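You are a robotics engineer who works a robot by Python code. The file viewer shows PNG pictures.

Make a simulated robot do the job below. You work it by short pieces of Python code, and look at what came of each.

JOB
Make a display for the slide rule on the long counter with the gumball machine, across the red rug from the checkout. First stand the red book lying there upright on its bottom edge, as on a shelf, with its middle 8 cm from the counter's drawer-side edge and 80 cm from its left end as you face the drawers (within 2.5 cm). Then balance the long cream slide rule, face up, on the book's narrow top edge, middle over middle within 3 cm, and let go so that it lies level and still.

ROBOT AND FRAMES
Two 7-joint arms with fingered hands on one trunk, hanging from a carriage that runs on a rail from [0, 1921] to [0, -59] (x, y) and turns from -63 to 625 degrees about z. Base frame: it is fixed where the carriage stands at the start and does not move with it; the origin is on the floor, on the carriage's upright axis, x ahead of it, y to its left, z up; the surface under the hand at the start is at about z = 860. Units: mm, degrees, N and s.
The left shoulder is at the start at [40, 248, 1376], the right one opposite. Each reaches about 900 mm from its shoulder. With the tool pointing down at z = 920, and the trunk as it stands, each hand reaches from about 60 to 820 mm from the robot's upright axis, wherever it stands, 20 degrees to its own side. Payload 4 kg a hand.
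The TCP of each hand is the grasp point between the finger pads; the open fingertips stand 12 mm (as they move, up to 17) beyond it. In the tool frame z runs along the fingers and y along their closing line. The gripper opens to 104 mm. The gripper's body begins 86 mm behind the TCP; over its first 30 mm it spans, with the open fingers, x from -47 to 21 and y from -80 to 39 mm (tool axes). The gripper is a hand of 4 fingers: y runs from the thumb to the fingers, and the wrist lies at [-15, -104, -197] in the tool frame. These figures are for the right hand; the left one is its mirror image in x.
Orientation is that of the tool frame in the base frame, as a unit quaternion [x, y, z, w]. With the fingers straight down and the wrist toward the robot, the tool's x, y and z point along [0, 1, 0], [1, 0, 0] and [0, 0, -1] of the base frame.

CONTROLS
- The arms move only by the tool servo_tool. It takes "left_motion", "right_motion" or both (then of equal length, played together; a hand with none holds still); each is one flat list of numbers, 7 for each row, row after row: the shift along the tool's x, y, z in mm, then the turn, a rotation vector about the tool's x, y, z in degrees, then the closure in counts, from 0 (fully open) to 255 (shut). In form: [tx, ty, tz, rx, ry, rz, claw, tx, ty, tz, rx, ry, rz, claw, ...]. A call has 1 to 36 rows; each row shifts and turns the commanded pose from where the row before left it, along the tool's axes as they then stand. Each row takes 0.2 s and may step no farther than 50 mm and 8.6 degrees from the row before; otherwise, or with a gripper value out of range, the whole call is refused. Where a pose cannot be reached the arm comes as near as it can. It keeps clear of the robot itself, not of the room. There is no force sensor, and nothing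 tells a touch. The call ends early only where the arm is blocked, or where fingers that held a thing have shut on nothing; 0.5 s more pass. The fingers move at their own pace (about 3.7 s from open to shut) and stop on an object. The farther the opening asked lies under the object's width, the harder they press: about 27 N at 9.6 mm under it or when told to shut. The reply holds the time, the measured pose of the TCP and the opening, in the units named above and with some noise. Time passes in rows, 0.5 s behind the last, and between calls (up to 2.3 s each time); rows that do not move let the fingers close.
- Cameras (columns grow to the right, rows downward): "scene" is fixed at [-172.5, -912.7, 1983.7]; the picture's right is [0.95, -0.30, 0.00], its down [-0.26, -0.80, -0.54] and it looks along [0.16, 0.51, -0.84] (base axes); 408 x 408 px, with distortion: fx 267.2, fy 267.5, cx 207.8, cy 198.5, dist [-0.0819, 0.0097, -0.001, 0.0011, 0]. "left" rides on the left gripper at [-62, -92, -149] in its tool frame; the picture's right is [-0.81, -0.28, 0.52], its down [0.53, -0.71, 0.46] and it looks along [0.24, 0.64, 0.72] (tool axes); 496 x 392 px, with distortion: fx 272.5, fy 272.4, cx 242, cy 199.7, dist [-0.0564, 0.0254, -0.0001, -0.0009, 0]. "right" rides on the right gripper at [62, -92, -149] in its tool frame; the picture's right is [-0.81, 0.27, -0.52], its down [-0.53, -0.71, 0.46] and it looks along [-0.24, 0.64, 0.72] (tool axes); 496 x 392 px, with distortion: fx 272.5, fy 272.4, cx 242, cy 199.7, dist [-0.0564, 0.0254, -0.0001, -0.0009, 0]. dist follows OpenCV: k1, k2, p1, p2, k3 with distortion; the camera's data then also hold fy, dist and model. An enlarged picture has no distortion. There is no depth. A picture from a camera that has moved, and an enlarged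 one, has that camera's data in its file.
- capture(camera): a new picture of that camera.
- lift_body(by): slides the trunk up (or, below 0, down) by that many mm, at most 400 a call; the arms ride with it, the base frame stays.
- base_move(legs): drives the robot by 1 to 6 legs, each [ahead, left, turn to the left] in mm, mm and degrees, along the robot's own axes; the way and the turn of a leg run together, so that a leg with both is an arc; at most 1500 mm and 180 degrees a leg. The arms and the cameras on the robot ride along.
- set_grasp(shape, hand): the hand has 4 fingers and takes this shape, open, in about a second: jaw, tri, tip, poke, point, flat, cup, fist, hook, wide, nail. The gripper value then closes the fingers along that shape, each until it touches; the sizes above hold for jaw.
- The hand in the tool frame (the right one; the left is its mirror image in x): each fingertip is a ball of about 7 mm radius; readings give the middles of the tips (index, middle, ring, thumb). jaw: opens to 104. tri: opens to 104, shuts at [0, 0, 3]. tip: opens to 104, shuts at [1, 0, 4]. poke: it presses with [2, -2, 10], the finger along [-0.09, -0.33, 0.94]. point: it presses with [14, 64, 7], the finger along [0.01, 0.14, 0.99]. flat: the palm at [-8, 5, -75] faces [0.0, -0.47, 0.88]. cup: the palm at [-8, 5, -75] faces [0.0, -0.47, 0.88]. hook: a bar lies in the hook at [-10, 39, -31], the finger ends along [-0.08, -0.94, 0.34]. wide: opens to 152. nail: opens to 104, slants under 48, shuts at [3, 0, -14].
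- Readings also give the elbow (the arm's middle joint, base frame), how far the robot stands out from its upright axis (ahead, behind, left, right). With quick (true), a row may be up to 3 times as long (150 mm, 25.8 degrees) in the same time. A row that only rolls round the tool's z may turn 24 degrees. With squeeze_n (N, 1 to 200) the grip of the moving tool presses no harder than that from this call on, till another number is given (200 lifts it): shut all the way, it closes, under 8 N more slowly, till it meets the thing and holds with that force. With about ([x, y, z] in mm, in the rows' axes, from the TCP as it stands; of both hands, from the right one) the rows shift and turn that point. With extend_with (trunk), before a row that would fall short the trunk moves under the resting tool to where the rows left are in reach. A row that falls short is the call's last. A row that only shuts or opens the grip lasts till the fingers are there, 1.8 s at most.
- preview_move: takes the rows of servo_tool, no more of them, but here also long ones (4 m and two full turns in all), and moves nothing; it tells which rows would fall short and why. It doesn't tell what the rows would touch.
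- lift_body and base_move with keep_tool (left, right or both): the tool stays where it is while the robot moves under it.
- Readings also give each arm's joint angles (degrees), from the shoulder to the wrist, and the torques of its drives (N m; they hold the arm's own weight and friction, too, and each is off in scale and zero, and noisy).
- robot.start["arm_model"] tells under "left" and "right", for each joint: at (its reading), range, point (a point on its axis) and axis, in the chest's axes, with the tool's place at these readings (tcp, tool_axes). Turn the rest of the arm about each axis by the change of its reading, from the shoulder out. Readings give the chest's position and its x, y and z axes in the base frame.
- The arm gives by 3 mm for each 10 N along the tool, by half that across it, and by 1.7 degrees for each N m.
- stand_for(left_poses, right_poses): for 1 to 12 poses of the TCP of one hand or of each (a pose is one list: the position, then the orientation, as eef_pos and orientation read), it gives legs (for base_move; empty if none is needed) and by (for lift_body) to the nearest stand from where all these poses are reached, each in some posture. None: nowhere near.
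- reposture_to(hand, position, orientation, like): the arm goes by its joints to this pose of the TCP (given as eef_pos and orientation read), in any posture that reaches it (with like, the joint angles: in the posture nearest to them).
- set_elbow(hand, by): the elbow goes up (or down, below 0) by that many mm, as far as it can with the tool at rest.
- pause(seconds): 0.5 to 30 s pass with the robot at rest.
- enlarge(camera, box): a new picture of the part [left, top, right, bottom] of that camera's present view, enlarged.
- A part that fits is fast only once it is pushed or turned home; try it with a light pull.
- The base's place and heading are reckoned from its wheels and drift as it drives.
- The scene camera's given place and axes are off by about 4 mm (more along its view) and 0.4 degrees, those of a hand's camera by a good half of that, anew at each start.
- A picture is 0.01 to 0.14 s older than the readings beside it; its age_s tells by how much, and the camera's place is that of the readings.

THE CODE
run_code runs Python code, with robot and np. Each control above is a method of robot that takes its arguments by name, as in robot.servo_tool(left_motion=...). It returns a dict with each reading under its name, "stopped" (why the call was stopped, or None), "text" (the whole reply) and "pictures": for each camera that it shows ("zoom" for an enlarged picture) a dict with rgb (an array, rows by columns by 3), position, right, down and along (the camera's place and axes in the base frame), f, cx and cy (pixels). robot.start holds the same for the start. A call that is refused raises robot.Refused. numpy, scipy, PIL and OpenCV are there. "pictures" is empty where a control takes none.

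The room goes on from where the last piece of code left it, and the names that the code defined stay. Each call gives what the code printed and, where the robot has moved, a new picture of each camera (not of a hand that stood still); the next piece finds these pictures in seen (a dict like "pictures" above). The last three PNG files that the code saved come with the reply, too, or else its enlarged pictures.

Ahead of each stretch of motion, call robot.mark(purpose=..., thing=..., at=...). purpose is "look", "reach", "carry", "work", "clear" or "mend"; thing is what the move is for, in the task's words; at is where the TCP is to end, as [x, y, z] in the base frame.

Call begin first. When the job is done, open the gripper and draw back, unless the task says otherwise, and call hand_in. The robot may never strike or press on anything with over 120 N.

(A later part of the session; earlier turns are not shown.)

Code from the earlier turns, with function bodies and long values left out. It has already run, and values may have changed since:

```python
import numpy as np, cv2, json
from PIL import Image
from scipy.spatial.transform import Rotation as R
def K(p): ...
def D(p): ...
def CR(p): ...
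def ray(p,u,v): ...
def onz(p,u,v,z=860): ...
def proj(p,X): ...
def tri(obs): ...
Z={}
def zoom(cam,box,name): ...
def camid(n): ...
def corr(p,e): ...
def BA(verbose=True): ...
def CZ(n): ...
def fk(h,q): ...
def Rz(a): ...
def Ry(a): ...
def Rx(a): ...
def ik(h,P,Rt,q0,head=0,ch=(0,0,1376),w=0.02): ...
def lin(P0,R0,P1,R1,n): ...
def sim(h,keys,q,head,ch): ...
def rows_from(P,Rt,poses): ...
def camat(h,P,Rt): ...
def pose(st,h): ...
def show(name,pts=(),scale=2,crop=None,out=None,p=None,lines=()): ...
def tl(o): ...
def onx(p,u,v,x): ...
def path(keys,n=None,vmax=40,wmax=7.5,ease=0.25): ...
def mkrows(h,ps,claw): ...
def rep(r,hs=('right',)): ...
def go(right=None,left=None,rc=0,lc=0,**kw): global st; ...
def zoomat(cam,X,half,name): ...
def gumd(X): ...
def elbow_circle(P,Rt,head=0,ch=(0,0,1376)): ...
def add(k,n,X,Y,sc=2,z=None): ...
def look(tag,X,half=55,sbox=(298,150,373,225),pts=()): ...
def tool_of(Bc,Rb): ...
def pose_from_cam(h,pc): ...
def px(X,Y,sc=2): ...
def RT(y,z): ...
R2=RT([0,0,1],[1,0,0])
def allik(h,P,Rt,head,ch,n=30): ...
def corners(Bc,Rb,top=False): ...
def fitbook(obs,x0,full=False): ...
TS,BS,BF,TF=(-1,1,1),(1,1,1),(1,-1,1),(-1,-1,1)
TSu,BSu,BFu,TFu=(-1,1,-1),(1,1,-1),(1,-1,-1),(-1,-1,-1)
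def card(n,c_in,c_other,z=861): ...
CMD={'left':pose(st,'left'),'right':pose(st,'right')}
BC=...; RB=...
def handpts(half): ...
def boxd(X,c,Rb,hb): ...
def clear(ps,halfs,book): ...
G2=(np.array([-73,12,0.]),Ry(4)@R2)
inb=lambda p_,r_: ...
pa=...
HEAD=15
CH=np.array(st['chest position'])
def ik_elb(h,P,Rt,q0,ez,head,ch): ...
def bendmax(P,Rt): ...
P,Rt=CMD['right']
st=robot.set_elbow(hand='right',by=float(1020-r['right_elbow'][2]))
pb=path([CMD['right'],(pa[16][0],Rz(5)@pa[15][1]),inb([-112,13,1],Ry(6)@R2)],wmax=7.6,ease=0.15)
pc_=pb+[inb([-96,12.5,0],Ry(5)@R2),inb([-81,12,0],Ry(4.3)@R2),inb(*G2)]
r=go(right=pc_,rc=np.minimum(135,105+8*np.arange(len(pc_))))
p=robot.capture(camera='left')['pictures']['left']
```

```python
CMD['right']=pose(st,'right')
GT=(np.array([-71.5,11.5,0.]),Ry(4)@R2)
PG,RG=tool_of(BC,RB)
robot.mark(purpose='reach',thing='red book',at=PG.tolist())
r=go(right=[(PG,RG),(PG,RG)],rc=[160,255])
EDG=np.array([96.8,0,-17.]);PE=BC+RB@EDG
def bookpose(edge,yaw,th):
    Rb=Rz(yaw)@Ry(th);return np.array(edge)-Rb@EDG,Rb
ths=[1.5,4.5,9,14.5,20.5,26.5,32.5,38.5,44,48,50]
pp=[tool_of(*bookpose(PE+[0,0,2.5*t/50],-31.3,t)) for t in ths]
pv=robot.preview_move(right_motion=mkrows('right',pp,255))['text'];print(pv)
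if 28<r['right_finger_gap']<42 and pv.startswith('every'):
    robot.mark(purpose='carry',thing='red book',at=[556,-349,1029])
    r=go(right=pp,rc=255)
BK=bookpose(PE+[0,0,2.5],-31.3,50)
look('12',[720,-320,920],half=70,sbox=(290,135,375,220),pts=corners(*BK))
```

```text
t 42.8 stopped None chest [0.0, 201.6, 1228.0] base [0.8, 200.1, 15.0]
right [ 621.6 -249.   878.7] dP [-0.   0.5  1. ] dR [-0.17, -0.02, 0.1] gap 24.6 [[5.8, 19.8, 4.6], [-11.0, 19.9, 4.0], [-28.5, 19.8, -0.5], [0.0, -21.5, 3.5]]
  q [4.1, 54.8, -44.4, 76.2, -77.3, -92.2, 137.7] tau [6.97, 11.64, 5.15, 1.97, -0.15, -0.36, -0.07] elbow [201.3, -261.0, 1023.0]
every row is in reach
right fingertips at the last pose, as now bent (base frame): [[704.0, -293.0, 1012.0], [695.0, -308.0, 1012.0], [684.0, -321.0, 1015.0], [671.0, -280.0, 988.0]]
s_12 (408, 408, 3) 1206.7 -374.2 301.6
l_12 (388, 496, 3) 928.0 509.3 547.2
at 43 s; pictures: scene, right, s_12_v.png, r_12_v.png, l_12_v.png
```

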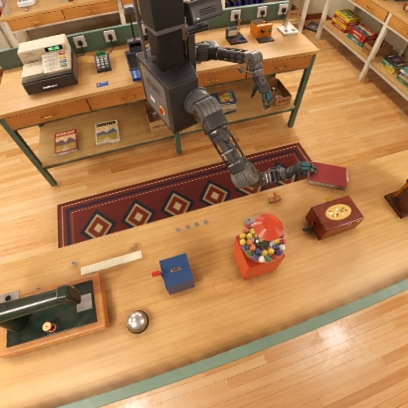

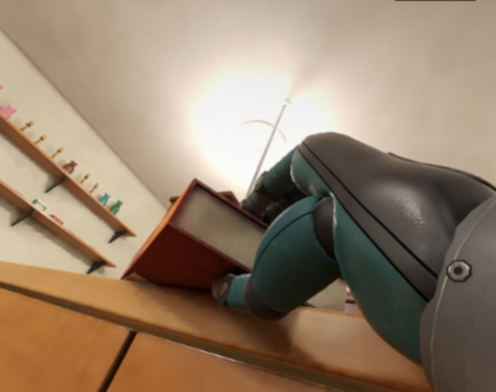

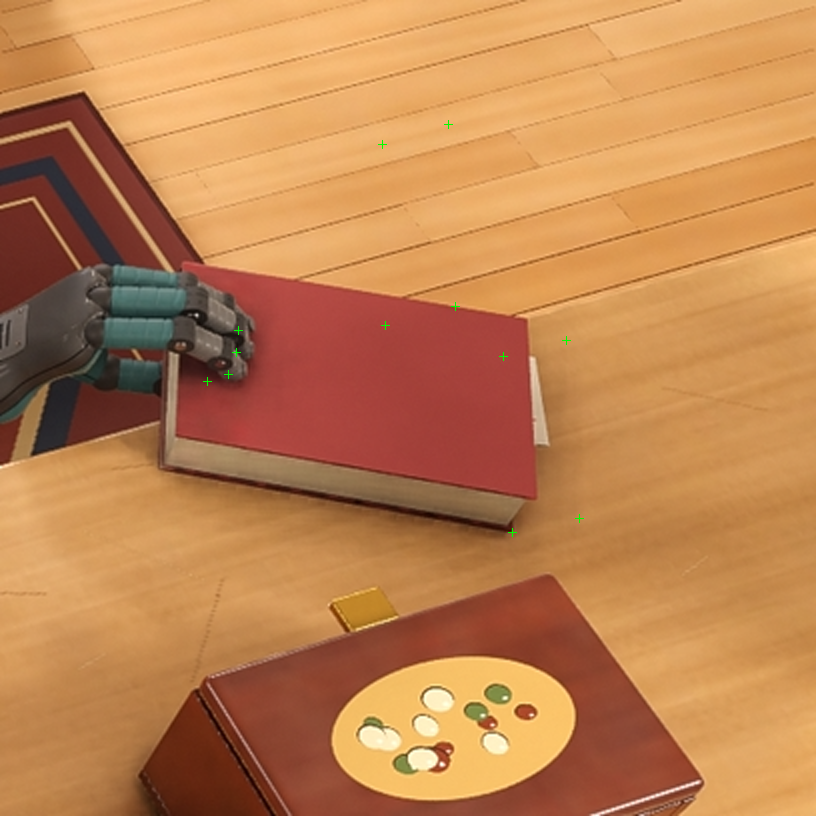

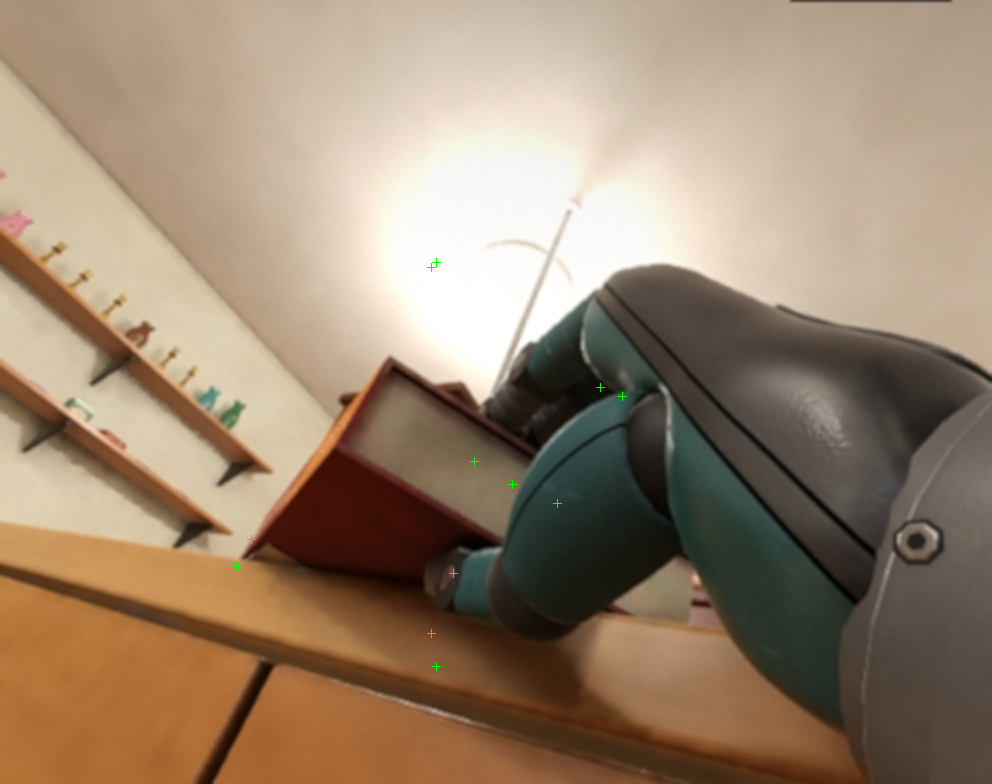

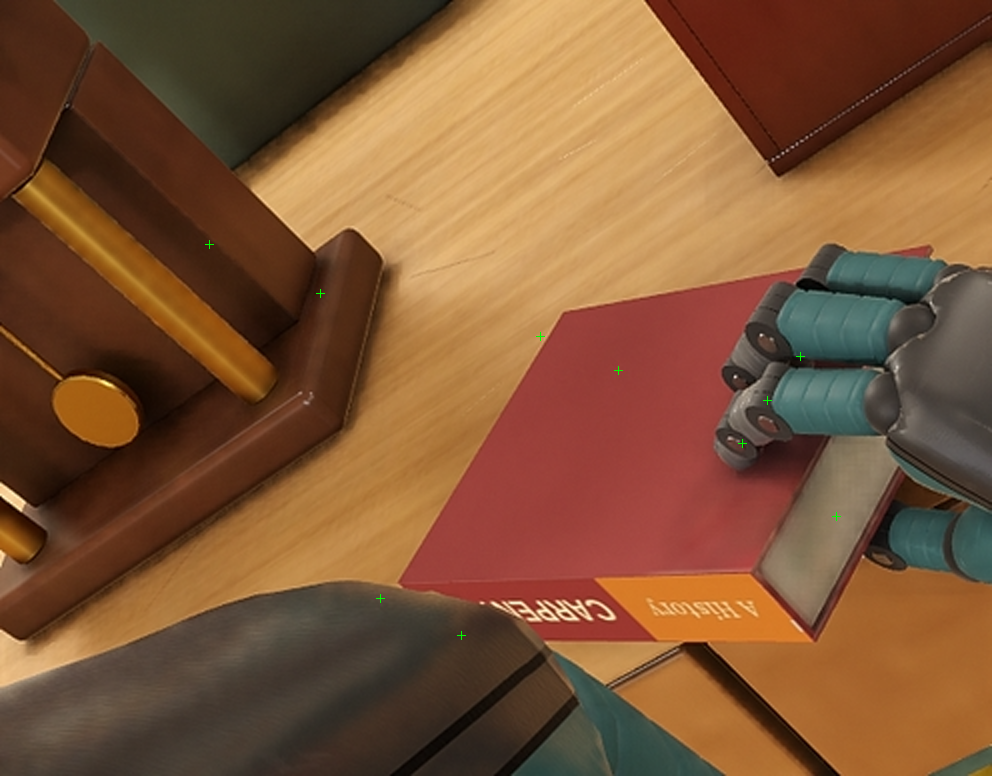

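```python
robot.mark(purpose='carry',thing='red book',at=[556,-349,1029])
r=go(right=pp,rc=255)
look('13',[720,-320,920],half=70,sbox=(290,135,375,220),pts=corners(*BK))
```

```text
t 45.5 stopped None chest [-0.2, 201.7, 1227.9] base [0.8, 200.1, 15.0]
right [ 684.7 -288.5 1003. ] dP [ 0.6 -0.9 -0.1] dR [0.24, -0.27, -0.17] gap 22.7 [[5.2, 19.3, 4.5], [-11.3, 19.4, 3.6], [-27.7, 17.5, 0.5], [1.1, -23.6, 3.0]]
  q [0.7, 94.4, -23.8, 106.0, 3.8, -58.0, 107.8] tau [10.31, 15.77, 9.84, -0.85, -1.1, -0.15, -0.13] elbow [212.1, -333.0, 1240.6]
s_13 (408, 408, 3) 1206.7 -374.2 301.6
l_13 (388, 496, 3) 919.8 507.0 545.8
at 45 s; pictures: scene, right, s_13_v.png, r_13_v.png, l_13_v.png
```

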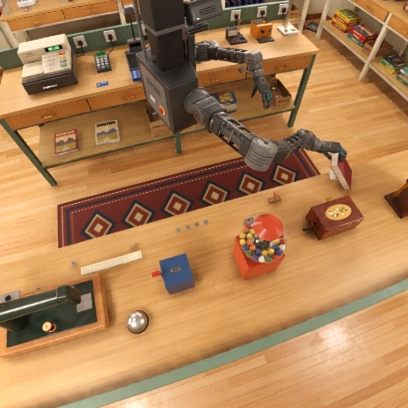

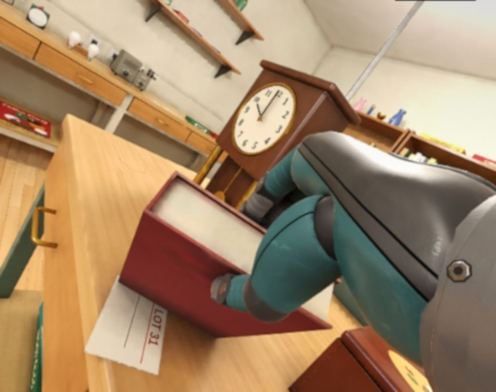

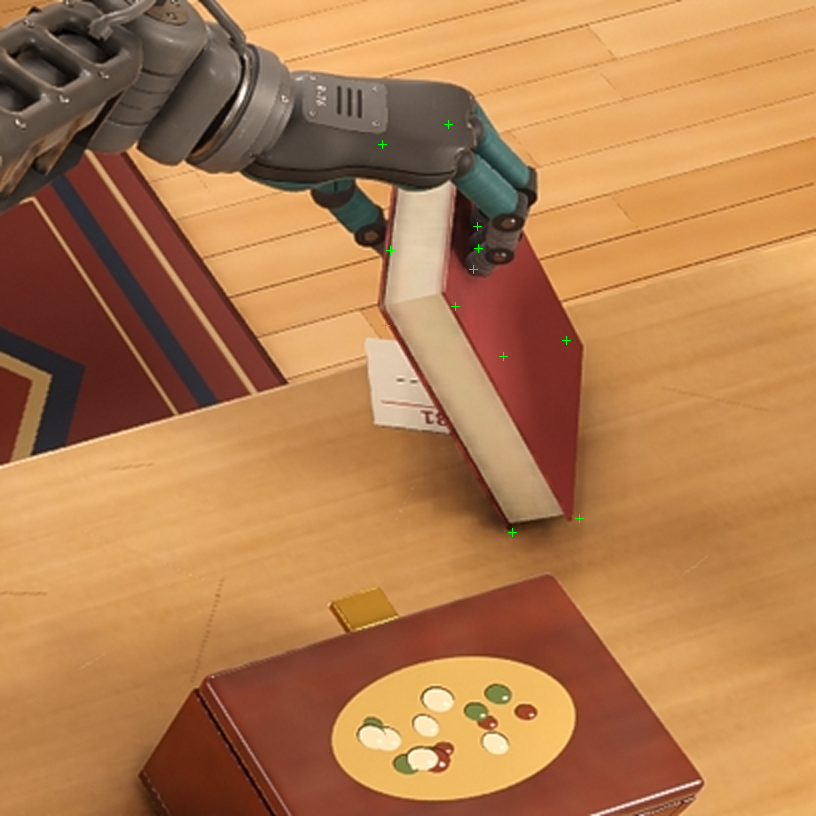

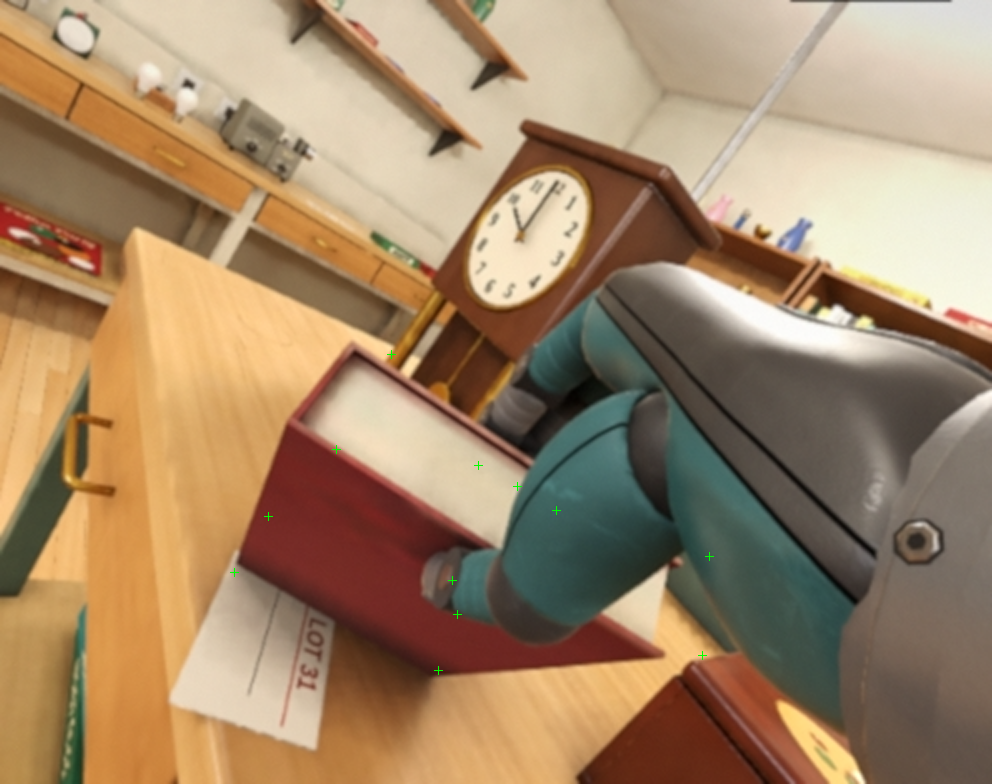

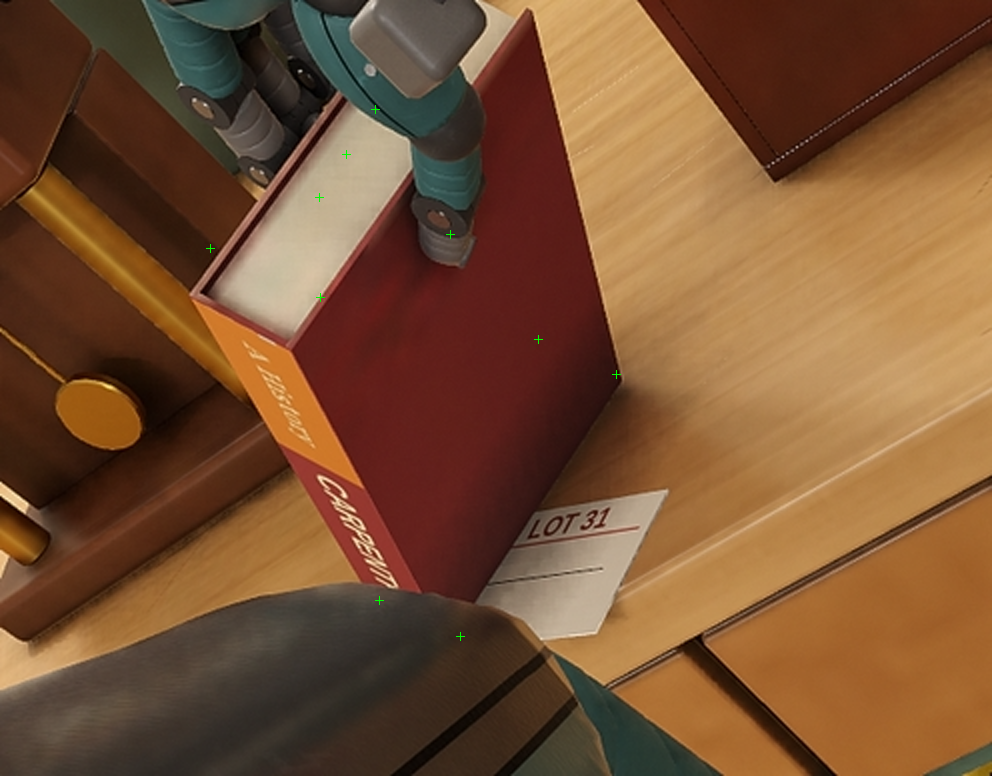

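```python
BK=fitbook([('s_13',TF,(447,293)),('s_13',TFu,(379,305)),('s_13',BFu,(508,526)),('s_13',BF,(571,521)),('s_13',BS,(584,346)),
 ('r_13',TS,(352,342)),('r_13',TSu,(287,424)),('r_13',TFu,(665,655)),('r_13',BFu,(440,675)),('r_13',BSu,(239,563)),
 ('l_13',TS,(191,295)),('l_13',TSu,(292,350)),('l_13',TFu,(531,11)),('l_13',BFu,(623,382))],BK,full=True)
P,Rt=pose(st,'right');GTm=(BK[1].T@(P-BK[0]),BK[1].T@Rt)
print('tcp in book',GTm[0],'rot vs plan',np.degrees(R.from_matrix(GTm[1]@GT[1].T).as_rotvec()))
print([BK[1].T@(P+Rt@np.array(t)-BK[0]) for t in st['right_fingertips']])
print(np.array(corners(*BK)))
def card2(n,near_in,near_aisle,z=861):
    a=onz(CZ(n),*px(*near_in),z);b=onz(CZ(n),*px(*near_aisle),z);v=(b-a)/np.linalg.norm(b-a);u=np.array([v[1],-v[0],0])
    print(n,'card centre',(a+b)/2+50*u,'yaw',np.round(np.degrees(np.arctan2(u[1],u[0])),1),np.linalg.norm(b-a))
card2('r_13',(316,749),(171,702));card2('l_13',(668,489),(596,633));card2('s_13',(376,425),(365,338))
```

```text
book [ 723.6 -317.6  945.1] yaw(y axis) -36.6 up [-0.521, 0.394, 0.757] res mm [-1.4 -0.8 -1.9  1.7 -0.2  3.5  1.7 -0.2 -1.3  1.   0.4 -1.6  0.1 -0.4  0.1 -0.8 -2.9 -0.6 -1.   0.3 -1.1  0.1  0.5  0.3 -0.3 -0.5 -1.1 -0.9]
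tcp in book [-75.6  -0.2   1.1] rot vs plan [-3.4  0.7  3.9]
[array([-69.9,   6.5,  19.6]), array([-69.7, -10. ,  20.8]), array([-71.8, -26.6,  20.1]), array([-74.5,  -0.4, -22.7])]
[[ 721.8 -235.4 1029. ]
 [ 822.8 -311.6  882.4]
 [ 746.1 -415.1  883.4]
 [ 645.1 -338.8 1029.9]
 [ 701.  -220.2 1006.7]
 [ 802.  -296.4  860.2]
 [ 725.3 -399.9  861.2]
 [ 624.3 -323.6 1007.7]]
r_13 card centre [ 753.2 -304.3  861. ] yaw -26.5 63.46719652173859
l_13 card centre [ 753.7 -303.8  861. ] yaw -26.0 65.11430502509032
s_13 card centre [ 755.5 -304.9  861. ] yaw -26.4 64.83524265438471
at 45 s; pictures: none, as the robot has not moved
```

```python
GT=(BK[1].T@(CMD['right'][0]-BK[0]),BK[1].T@CMD['right'][1])
PE=BK[0]+BK[1]@EDG;th0=np.degrees(np.arcsin(-BK[1][2,0]));print(PE,th0)
ths=[52,58,65,72,79,85,88.5]
pp=[tool_of(*bookpose(PE+[0,0,-0.5],-36.6,t)) for t in ths]
pv=robot.preview_move(right_motion=mkrows('right',pp,255))['text'];print(pv)
robot.mark(purpose='carry',thing='red book',at=[545,-349,1033])
r=go(right=pp,rc=255)
BK=bookpose(PE,-36.6,88.5)
look('14',[760,-350,960],half=75,sbox=(300,130,385,215),pts=corners(*BK))
```

```text
[ 763.6 -348.2  860.7] 49.18926410743228
every row is in reach
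right fingertips at the last pose, as now bent (base frame): [[793.0, -362.0, 1029.0], [785.0, -376.0, 1028.0], [775.0, -390.0, 1031.0], [756.0, -343.0, 1032.0]]
t 47.9 stopped None chest [-0.4, 202.8, 1230.6] base [0.8, 200.1, 15.0]
right [ 773.8 -356.8 1033.2] dP [-0.2 -1.1 -0.5] dR [-0.01, 0.36, 0.15] gap 22.3 [[5.2, 19.3, 4.5], [-11.0, 20.2, 3.3], [-28.1, 19.5, 0.5], [-0.7, -23.2, 2.8]]
  q [63.6, 55.0, -24.2, 41.5, 38.2, -71.7, 20.7] tau [17.72, 8.1, 4.51, 5.79, -0.26, 0.98, -0.15] elbow [352.9, -229.2, 1170.1]
s_14 (408, 408, 3) 1193.2 -415.5 324.3
l_14 (388, 496, 3) 859.8 564.9 560.8
at 48 s; pictures: scene, right, s_14_v.png, r_14_v.png, l_14_v.png
```

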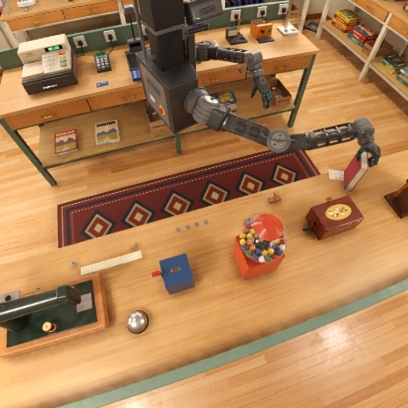

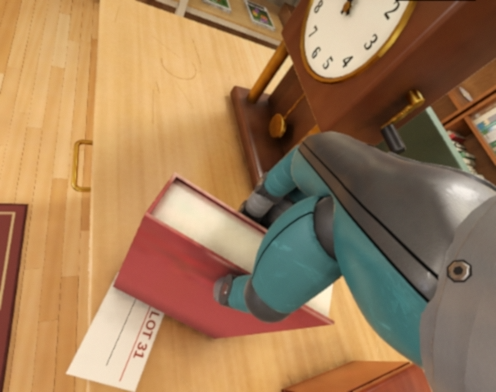

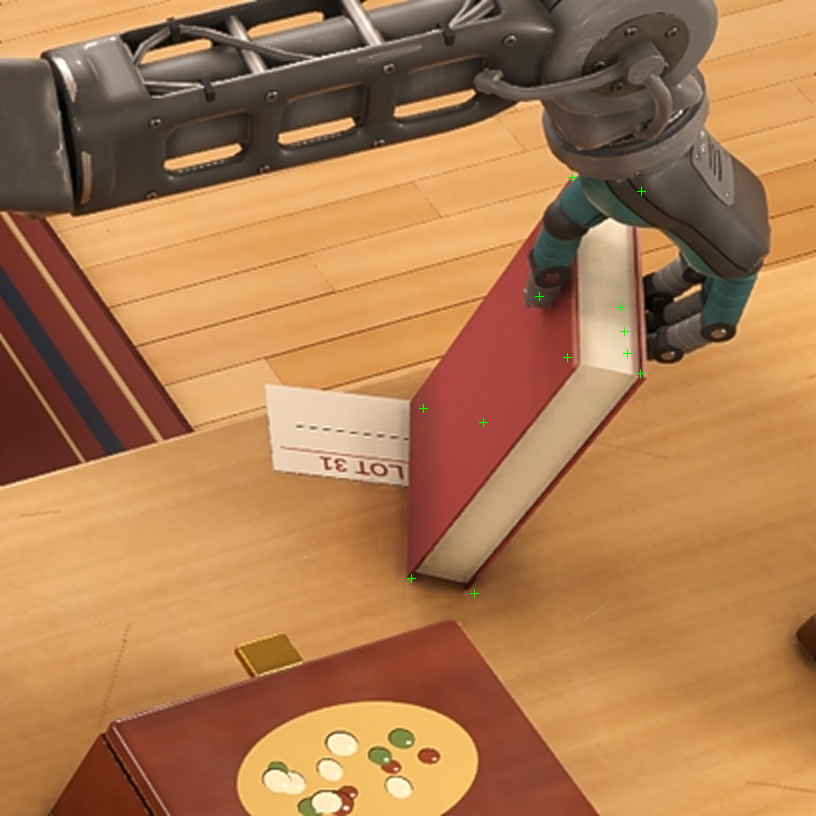

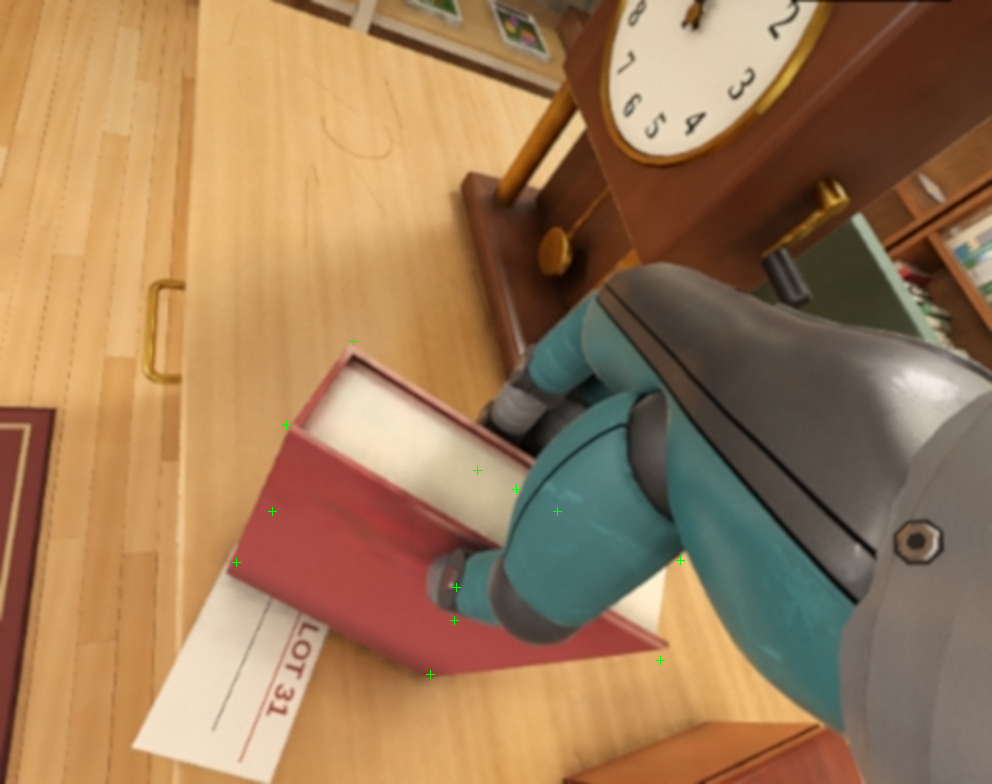

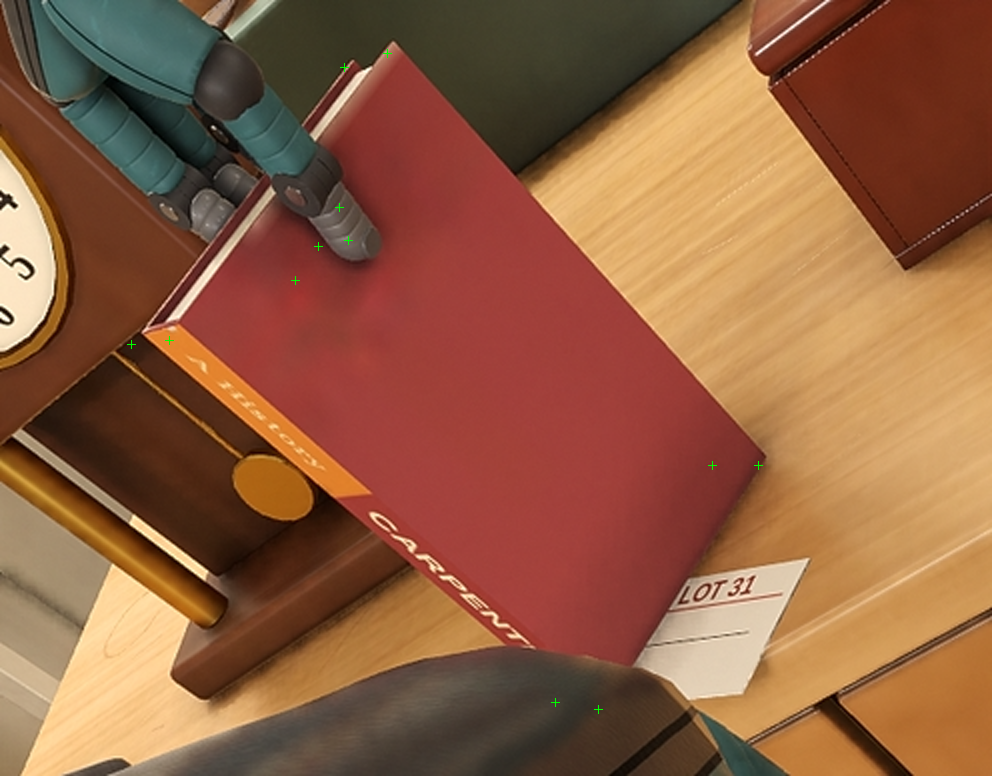

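```python
print('end edge',onz(CZ('r_14'),*px(275,1),859.5),onz(CZ('r_14'),*px(550,98),859.5))
BK=fitbook([('s_14',TF,(646,377)),('s_14',TFu,(574,364)),('s_14',BFu,(406,577)),('s_14',BF,(469,590)),
 ('r_14',TS,(350,347)),('r_14',TSu,(289,426)),('r_14',TFu,(669,647)),('r_14',BFu,(432,676)),('r_14',BSu,(227,571))],BK,full=True)
P,Rt=pose(st,'right');print('tcp in book',BK[1].T@(P-BK[0]))
GT=(BK[1].T@(P-BK[0]),BK[1].T@Rt)
ZT=860.5;TGT=np.array([546,-348,ZT+96.8]);RT_=Rz(-90)@Ry(90)
pc_=path([CMD['right'],tool_of(BK[0]+[0,0,9],Rz(-35.5)@Ry(89.5))],n=2,ease=0)
pc_+=path([pc_[-1],tool_of(BK[0]+[-12,0,17],Rz(-38)@Ry(90)),tool_of([640,-351,ZT+96.8+18],Rz(-72)@Ry(90)),tool_of(TGT+[0,0,11],RT_)],vmax=30,wmax=7,ease=0.3)
pv=robot.preview_move(right_motion=mkrows('right',pc_,255))['text'];print(len(pc_),pv)
print([round(gumd(elbow_circle(*k,HEAD,CH)[0]).min()) for k in pc_])
if pv.startswith('every'):
    robot.mark(purpose='carry',thing='red book',at=tool_of(TGT,RT_)[0].tolist())
    r=go(right=pc_,rc=255)
    BK=(TGT+[0,0,11],RT_)
    look('15',[546,-348,960],half=80,sbox=(270,135,360,225),pts=corners(*BK))
```

```text
end edge [1352.9 -333.9  859.5] [1356.1 -674.9  859.5]
book [ 774.1 -355.9  957.7] yaw(y axis) -34.3 up [-0.001, -0.011, 1.0] res mm [ 0.7 -0.2  0.8 -1.4  0.5  0.2  0.2  0.7  1.  -1.5  0.5  1.8 -1.6  0.8 -1.7  0.6  0.1  0.7]
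tcp in book [-75.5  -0.2  -0.1]
13 every row is in reach
right fingertips at the last pose, as now bent (base frame): [[552.0, -367.0, 1039.0], [536.0, -369.0, 1038.0], [519.0, -369.0, 1041.0], [545.0, -326.0, 1042.0]]
[321, 320, 312, 294, 271, 252, 237, 224, 211, 198, 188, 181, 178]
t 51.0 stopped None chest [-0.4, 203.5, 1228.5] base [0.7, 200.1, 15.0]
right [ 545.  -349.  1043.5] dP [-0.8 -1.1 -0.3] dR [0.09, -0.23, -0.05] gap 22.3 [[5.2, 19.3, 4.5], [-11.0, 20.2, 3.3], [-27.8, 19.5, 0.6], [-0.7, -23.2, 2.8]]
  q [18.9, 108.0, -30.3, 101.5, 71.6, -85.0, 111.9] tau [8.92, 17.0, 10.41, -4.04, -1.07, -0.12, -0.11] elbow [179.5, -332.8, 1318.6]
s_15 (408, 408, 3) 1155.7 -270.2 285.9
l_15 (388, 496, 3) 805.5 326.6 606.6
at 51 s; pictures: scene, right, s_15_v.png, r_15_v.png, l_15_v.png
```

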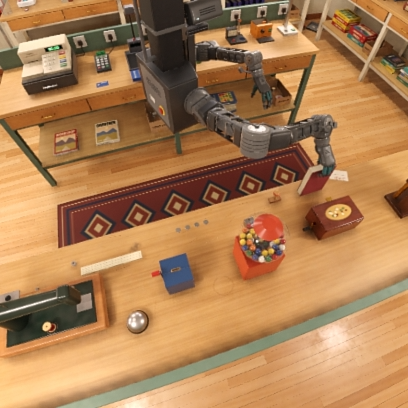

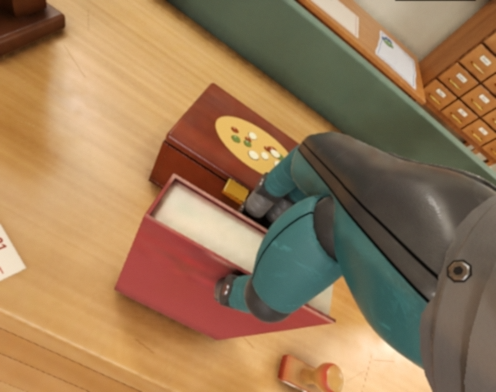

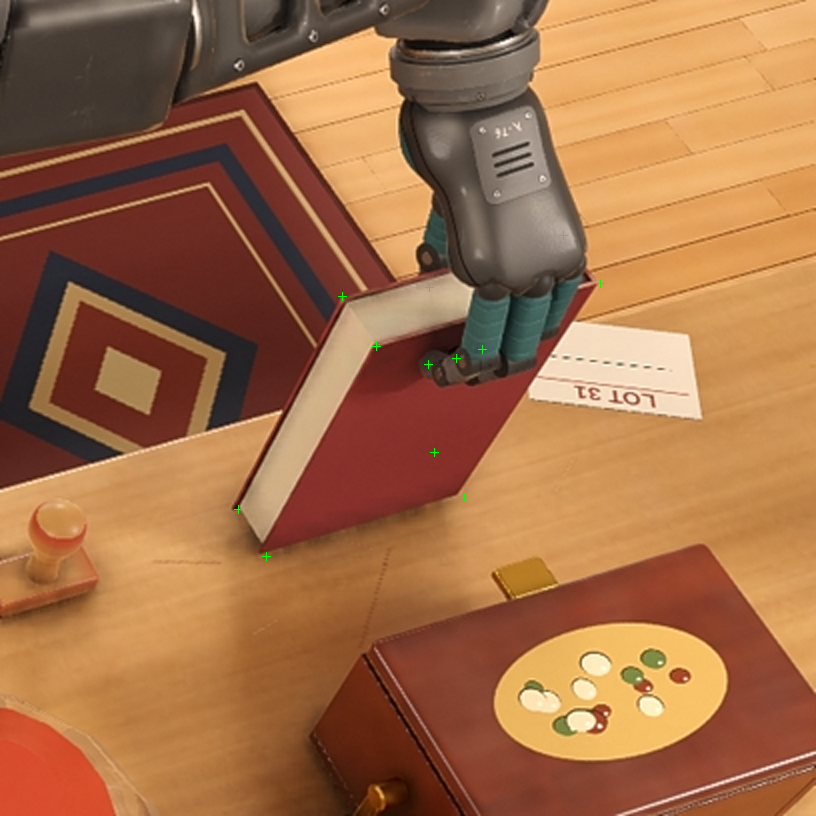

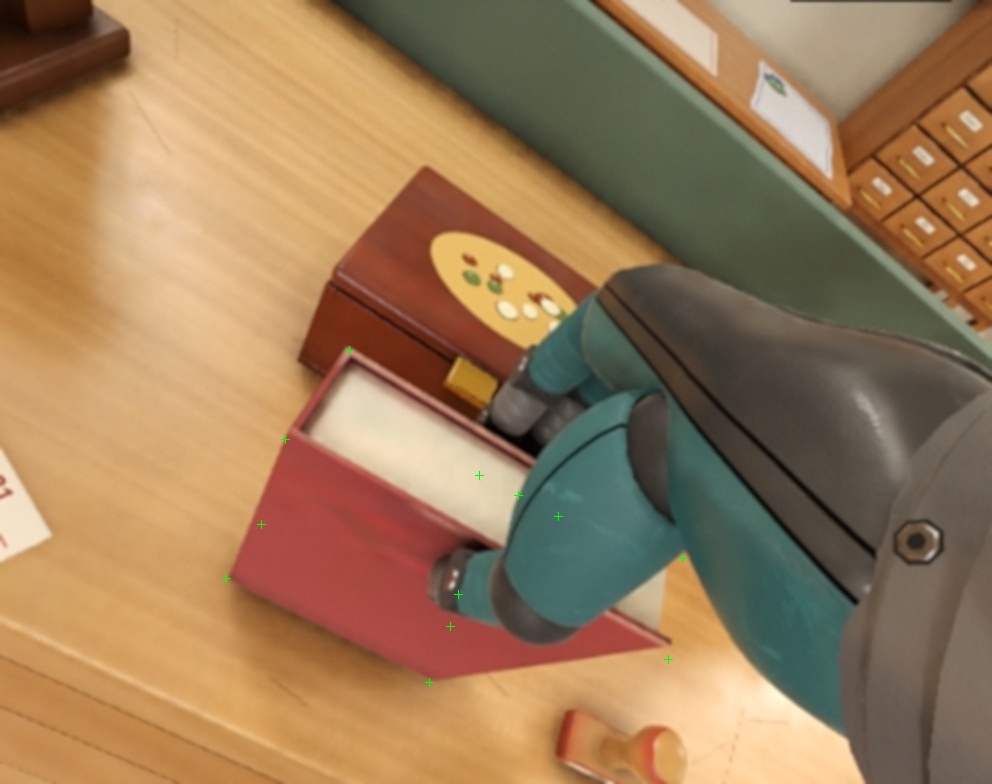

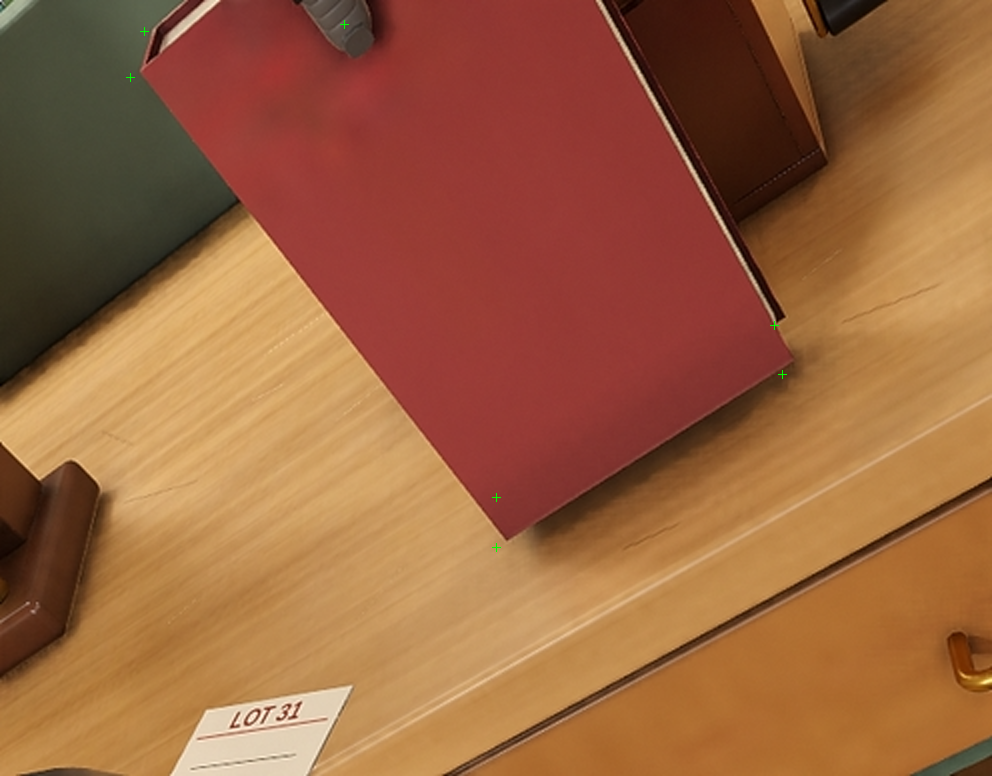

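```python
HB=np.array([96.8,64.4,16.0])
BK=fitbook([('s_15',TF,(373,346)),('s_15',TFu,(343,299)),('s_15',BFu,(233,508)),('s_15',BF,(262,551)),('s_15',BS,(459,493)),('s_15',TS,(597,283)),
 ('r_15',TS,(348,346)),('r_15',TSu,(290,429)),('r_15',TFu,(673,642)),('r_15',BFu,(436,679)),('r_15',BSu,(229,578))],BK,full=True)
card2('l_15',(353,685),(305,776));card('s_15',(703,419),(689,333))
P,Rt=CMD['right'];dz=BK[0][2]-(ZT+96.8)+1.5;dxy=np.array([548,-348])-BK[0][:2];print(dz,dxy)
ps=[(P+np.r_[dxy*a_,-dz*b_],Rt) for a_,b_ in ((.6,.3),(1,.6),(1,.85),(1,1))]
robot.mark(purpose='carry',thing='red book',at=ps[-1][0].tolist())
r=go(right=ps,rc=255)
BK=(np.array([548,-348,ZT+96.8]),RT_)
look('16',[546,-348,900],half=55,sbox=(270,135,360,225),pts=corners(*BK))
```

```text
book [ 544.9 -348.4  969.2] yaw(y axis) -89.6 up [0.009, -0.016, 1.0] res mm [ 3.1  0.3  1.7 -0.2  1.4  0.4  0.2  1.2  0.1  1.   2.   0.5  1.   1.4  1.1  1.1  0.8  2.5 -1.4  1.9 -0.2  1.1]
l_15 card centre [ 746.3 -316.8  861. ] yaw -28.2 47.34855242297548
card centre [ 753.4 -303.1  861. ] yaw -26.9
13.367678124370514 [3.1 0.4]
t 52.3 stopped None chest [-0.4, 203.2, 1228.6] base [0.8, 200.1, 15.0]
right [ 549.6 -349.1 1032.2] dP [ 0.7 -1.6  1.8] dR [0.08, -0.11, -0.05] gap 22.4 [[5.2, 19.3, 4.5], [-11.0, 20.2, 3.3], [-27.8, 19.5, 0.6], [-0.7, -23.2, 2.8]]
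  q [18.0, 106.5, -30.0, 100.9, 70.3, -84.8, 112.3] tau [8.58, 15.84, 8.29, -2.73, -0.73, 0.32, -0.1] elbow [185.8, -332.4, 1310.8]
s_16 (408, 408, 3) 1155.7 -270.2 285.9
l_16 (388, 496, 3) 1168.1 291.2 805.4
at 52 s; pictures: scene, right, s_16_v.png, r_16_v.png, l_16_v.png
```

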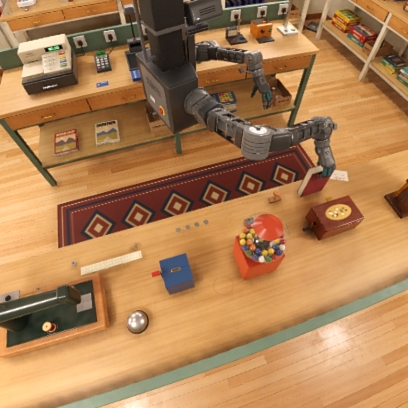

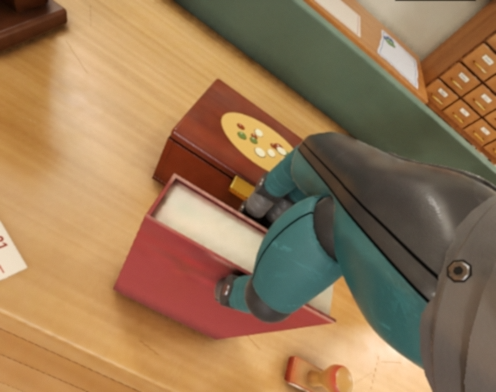

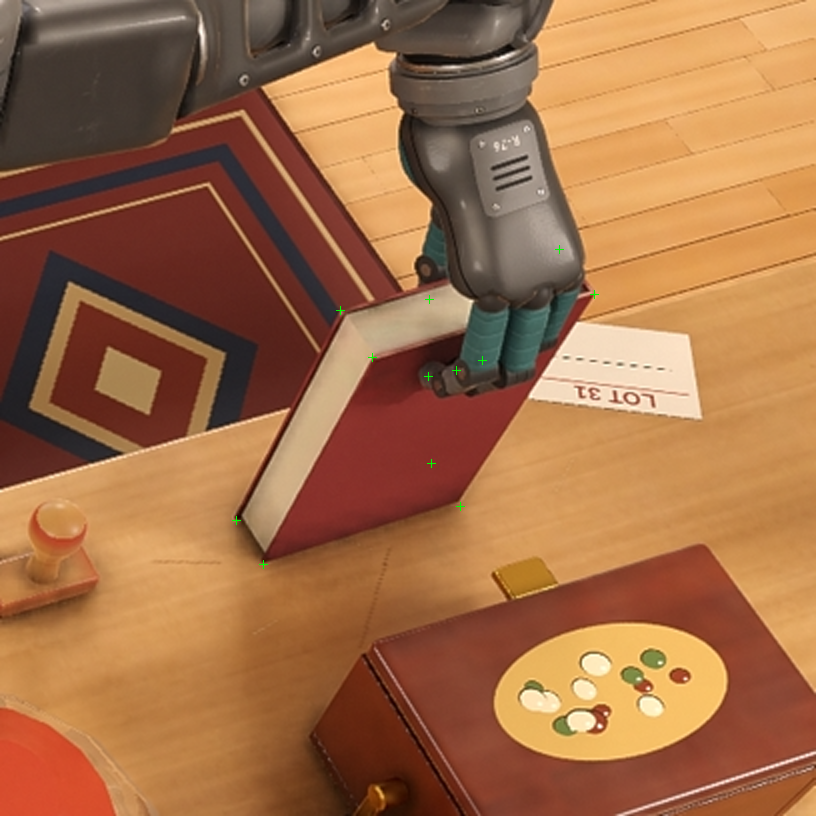

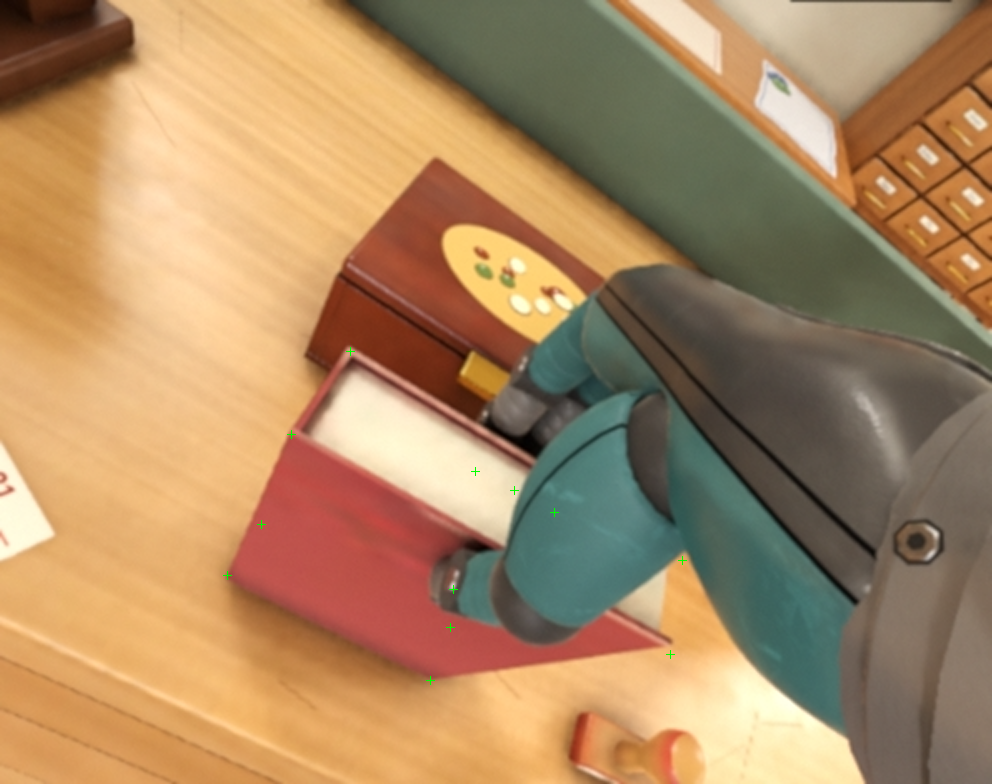

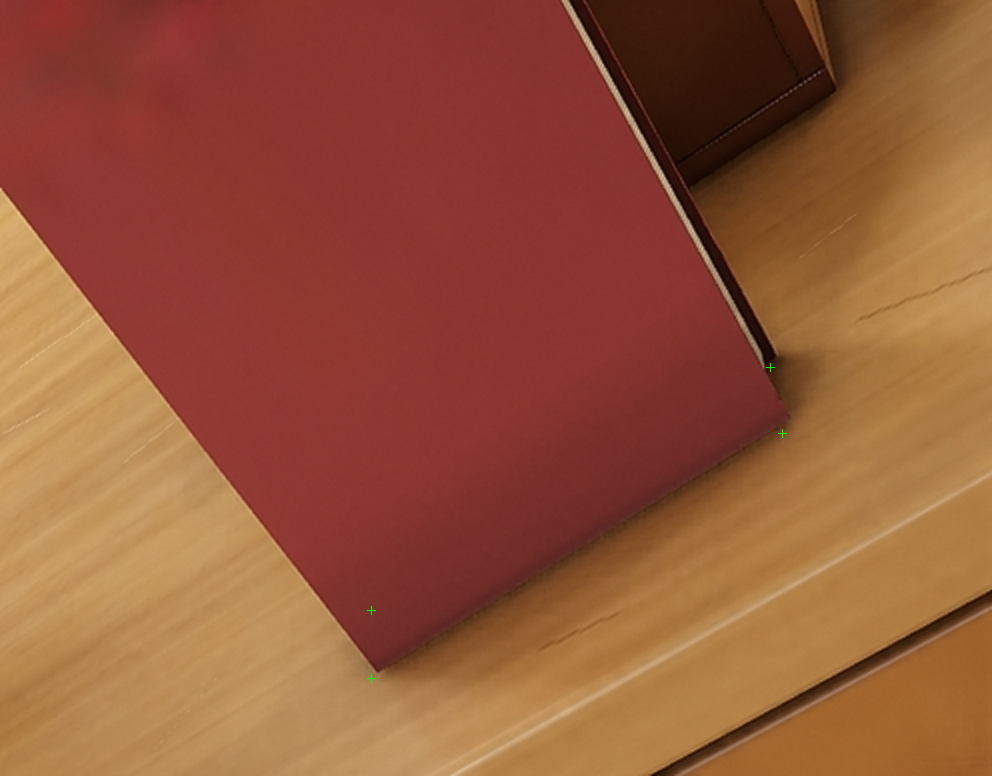

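```python
robot.mark(purpose='clear',thing='red book',at=[549,-349,1172])
r=go(right=[CMD['right']],rc=115)
if r['right_finger_gap']>65:
    st=robot.lift_body(by=140);CMD={'left':pose(st,'left'),'right':pose(st,'right')};rep(st)
look('17',[546,-348,960],half=75,sbox=(270,135,360,225),pts=corners(*BK))
```

```text
t 54.4 stopped None chest [-0.1, 203.1, 1228.5] base [0.8, 200.1, 15.0]
right [ 551.2 -349.9 1030. ] dP [ 2.3 -2.4 -0.4] dR [0.08, -0.11, -0.05] gap 81.7 [[6.3, 48.6, 2.9], [-10.6, 49.1, 4.3], [-28.2, 48.3, 0.9], [0.5, -49.7, 3.4]]
  q [17.9, 106.3, -29.9, 101.0, 70.1, -84.9, 112.5] tau [6.83, 14.61, 8.67, -2.67, -0.67, -0.15, -0.1] elbow [184.5, -330.7, 1311.5]
t 56.7 stopped None chest [-1.3, 202.2, 1370.0] base [0.8, 200.1, 15.0]
right [ 548.8 -348.  1169.6] dP [0. 0. 0.] dR [0.0, 0.0, 0.0] gap 81.7 [[6.3, 48.6, 2.9], [-10.6, 49.1, 4.3], [-28.2, 48.3, 0.9], [0.5, -49.7, 3.4]]
  q [17.4, 106.3, -30.0, 101.1, 70.1, -84.5, 112.8] tau [7.83, 15.46, 8.62, -2.67, -0.42, -0.19, -0.18] elbow [187.4, -333.1, 1451.9]
s_17 (408, 408, 3) 1155.7 -270.2 285.9
l_17 (388, 496, 3) 859.8 221.3 557.6
at 57 s; pictures: scene, right, left, s_17_v.png, r_17_v.png, l_17_v.png
```

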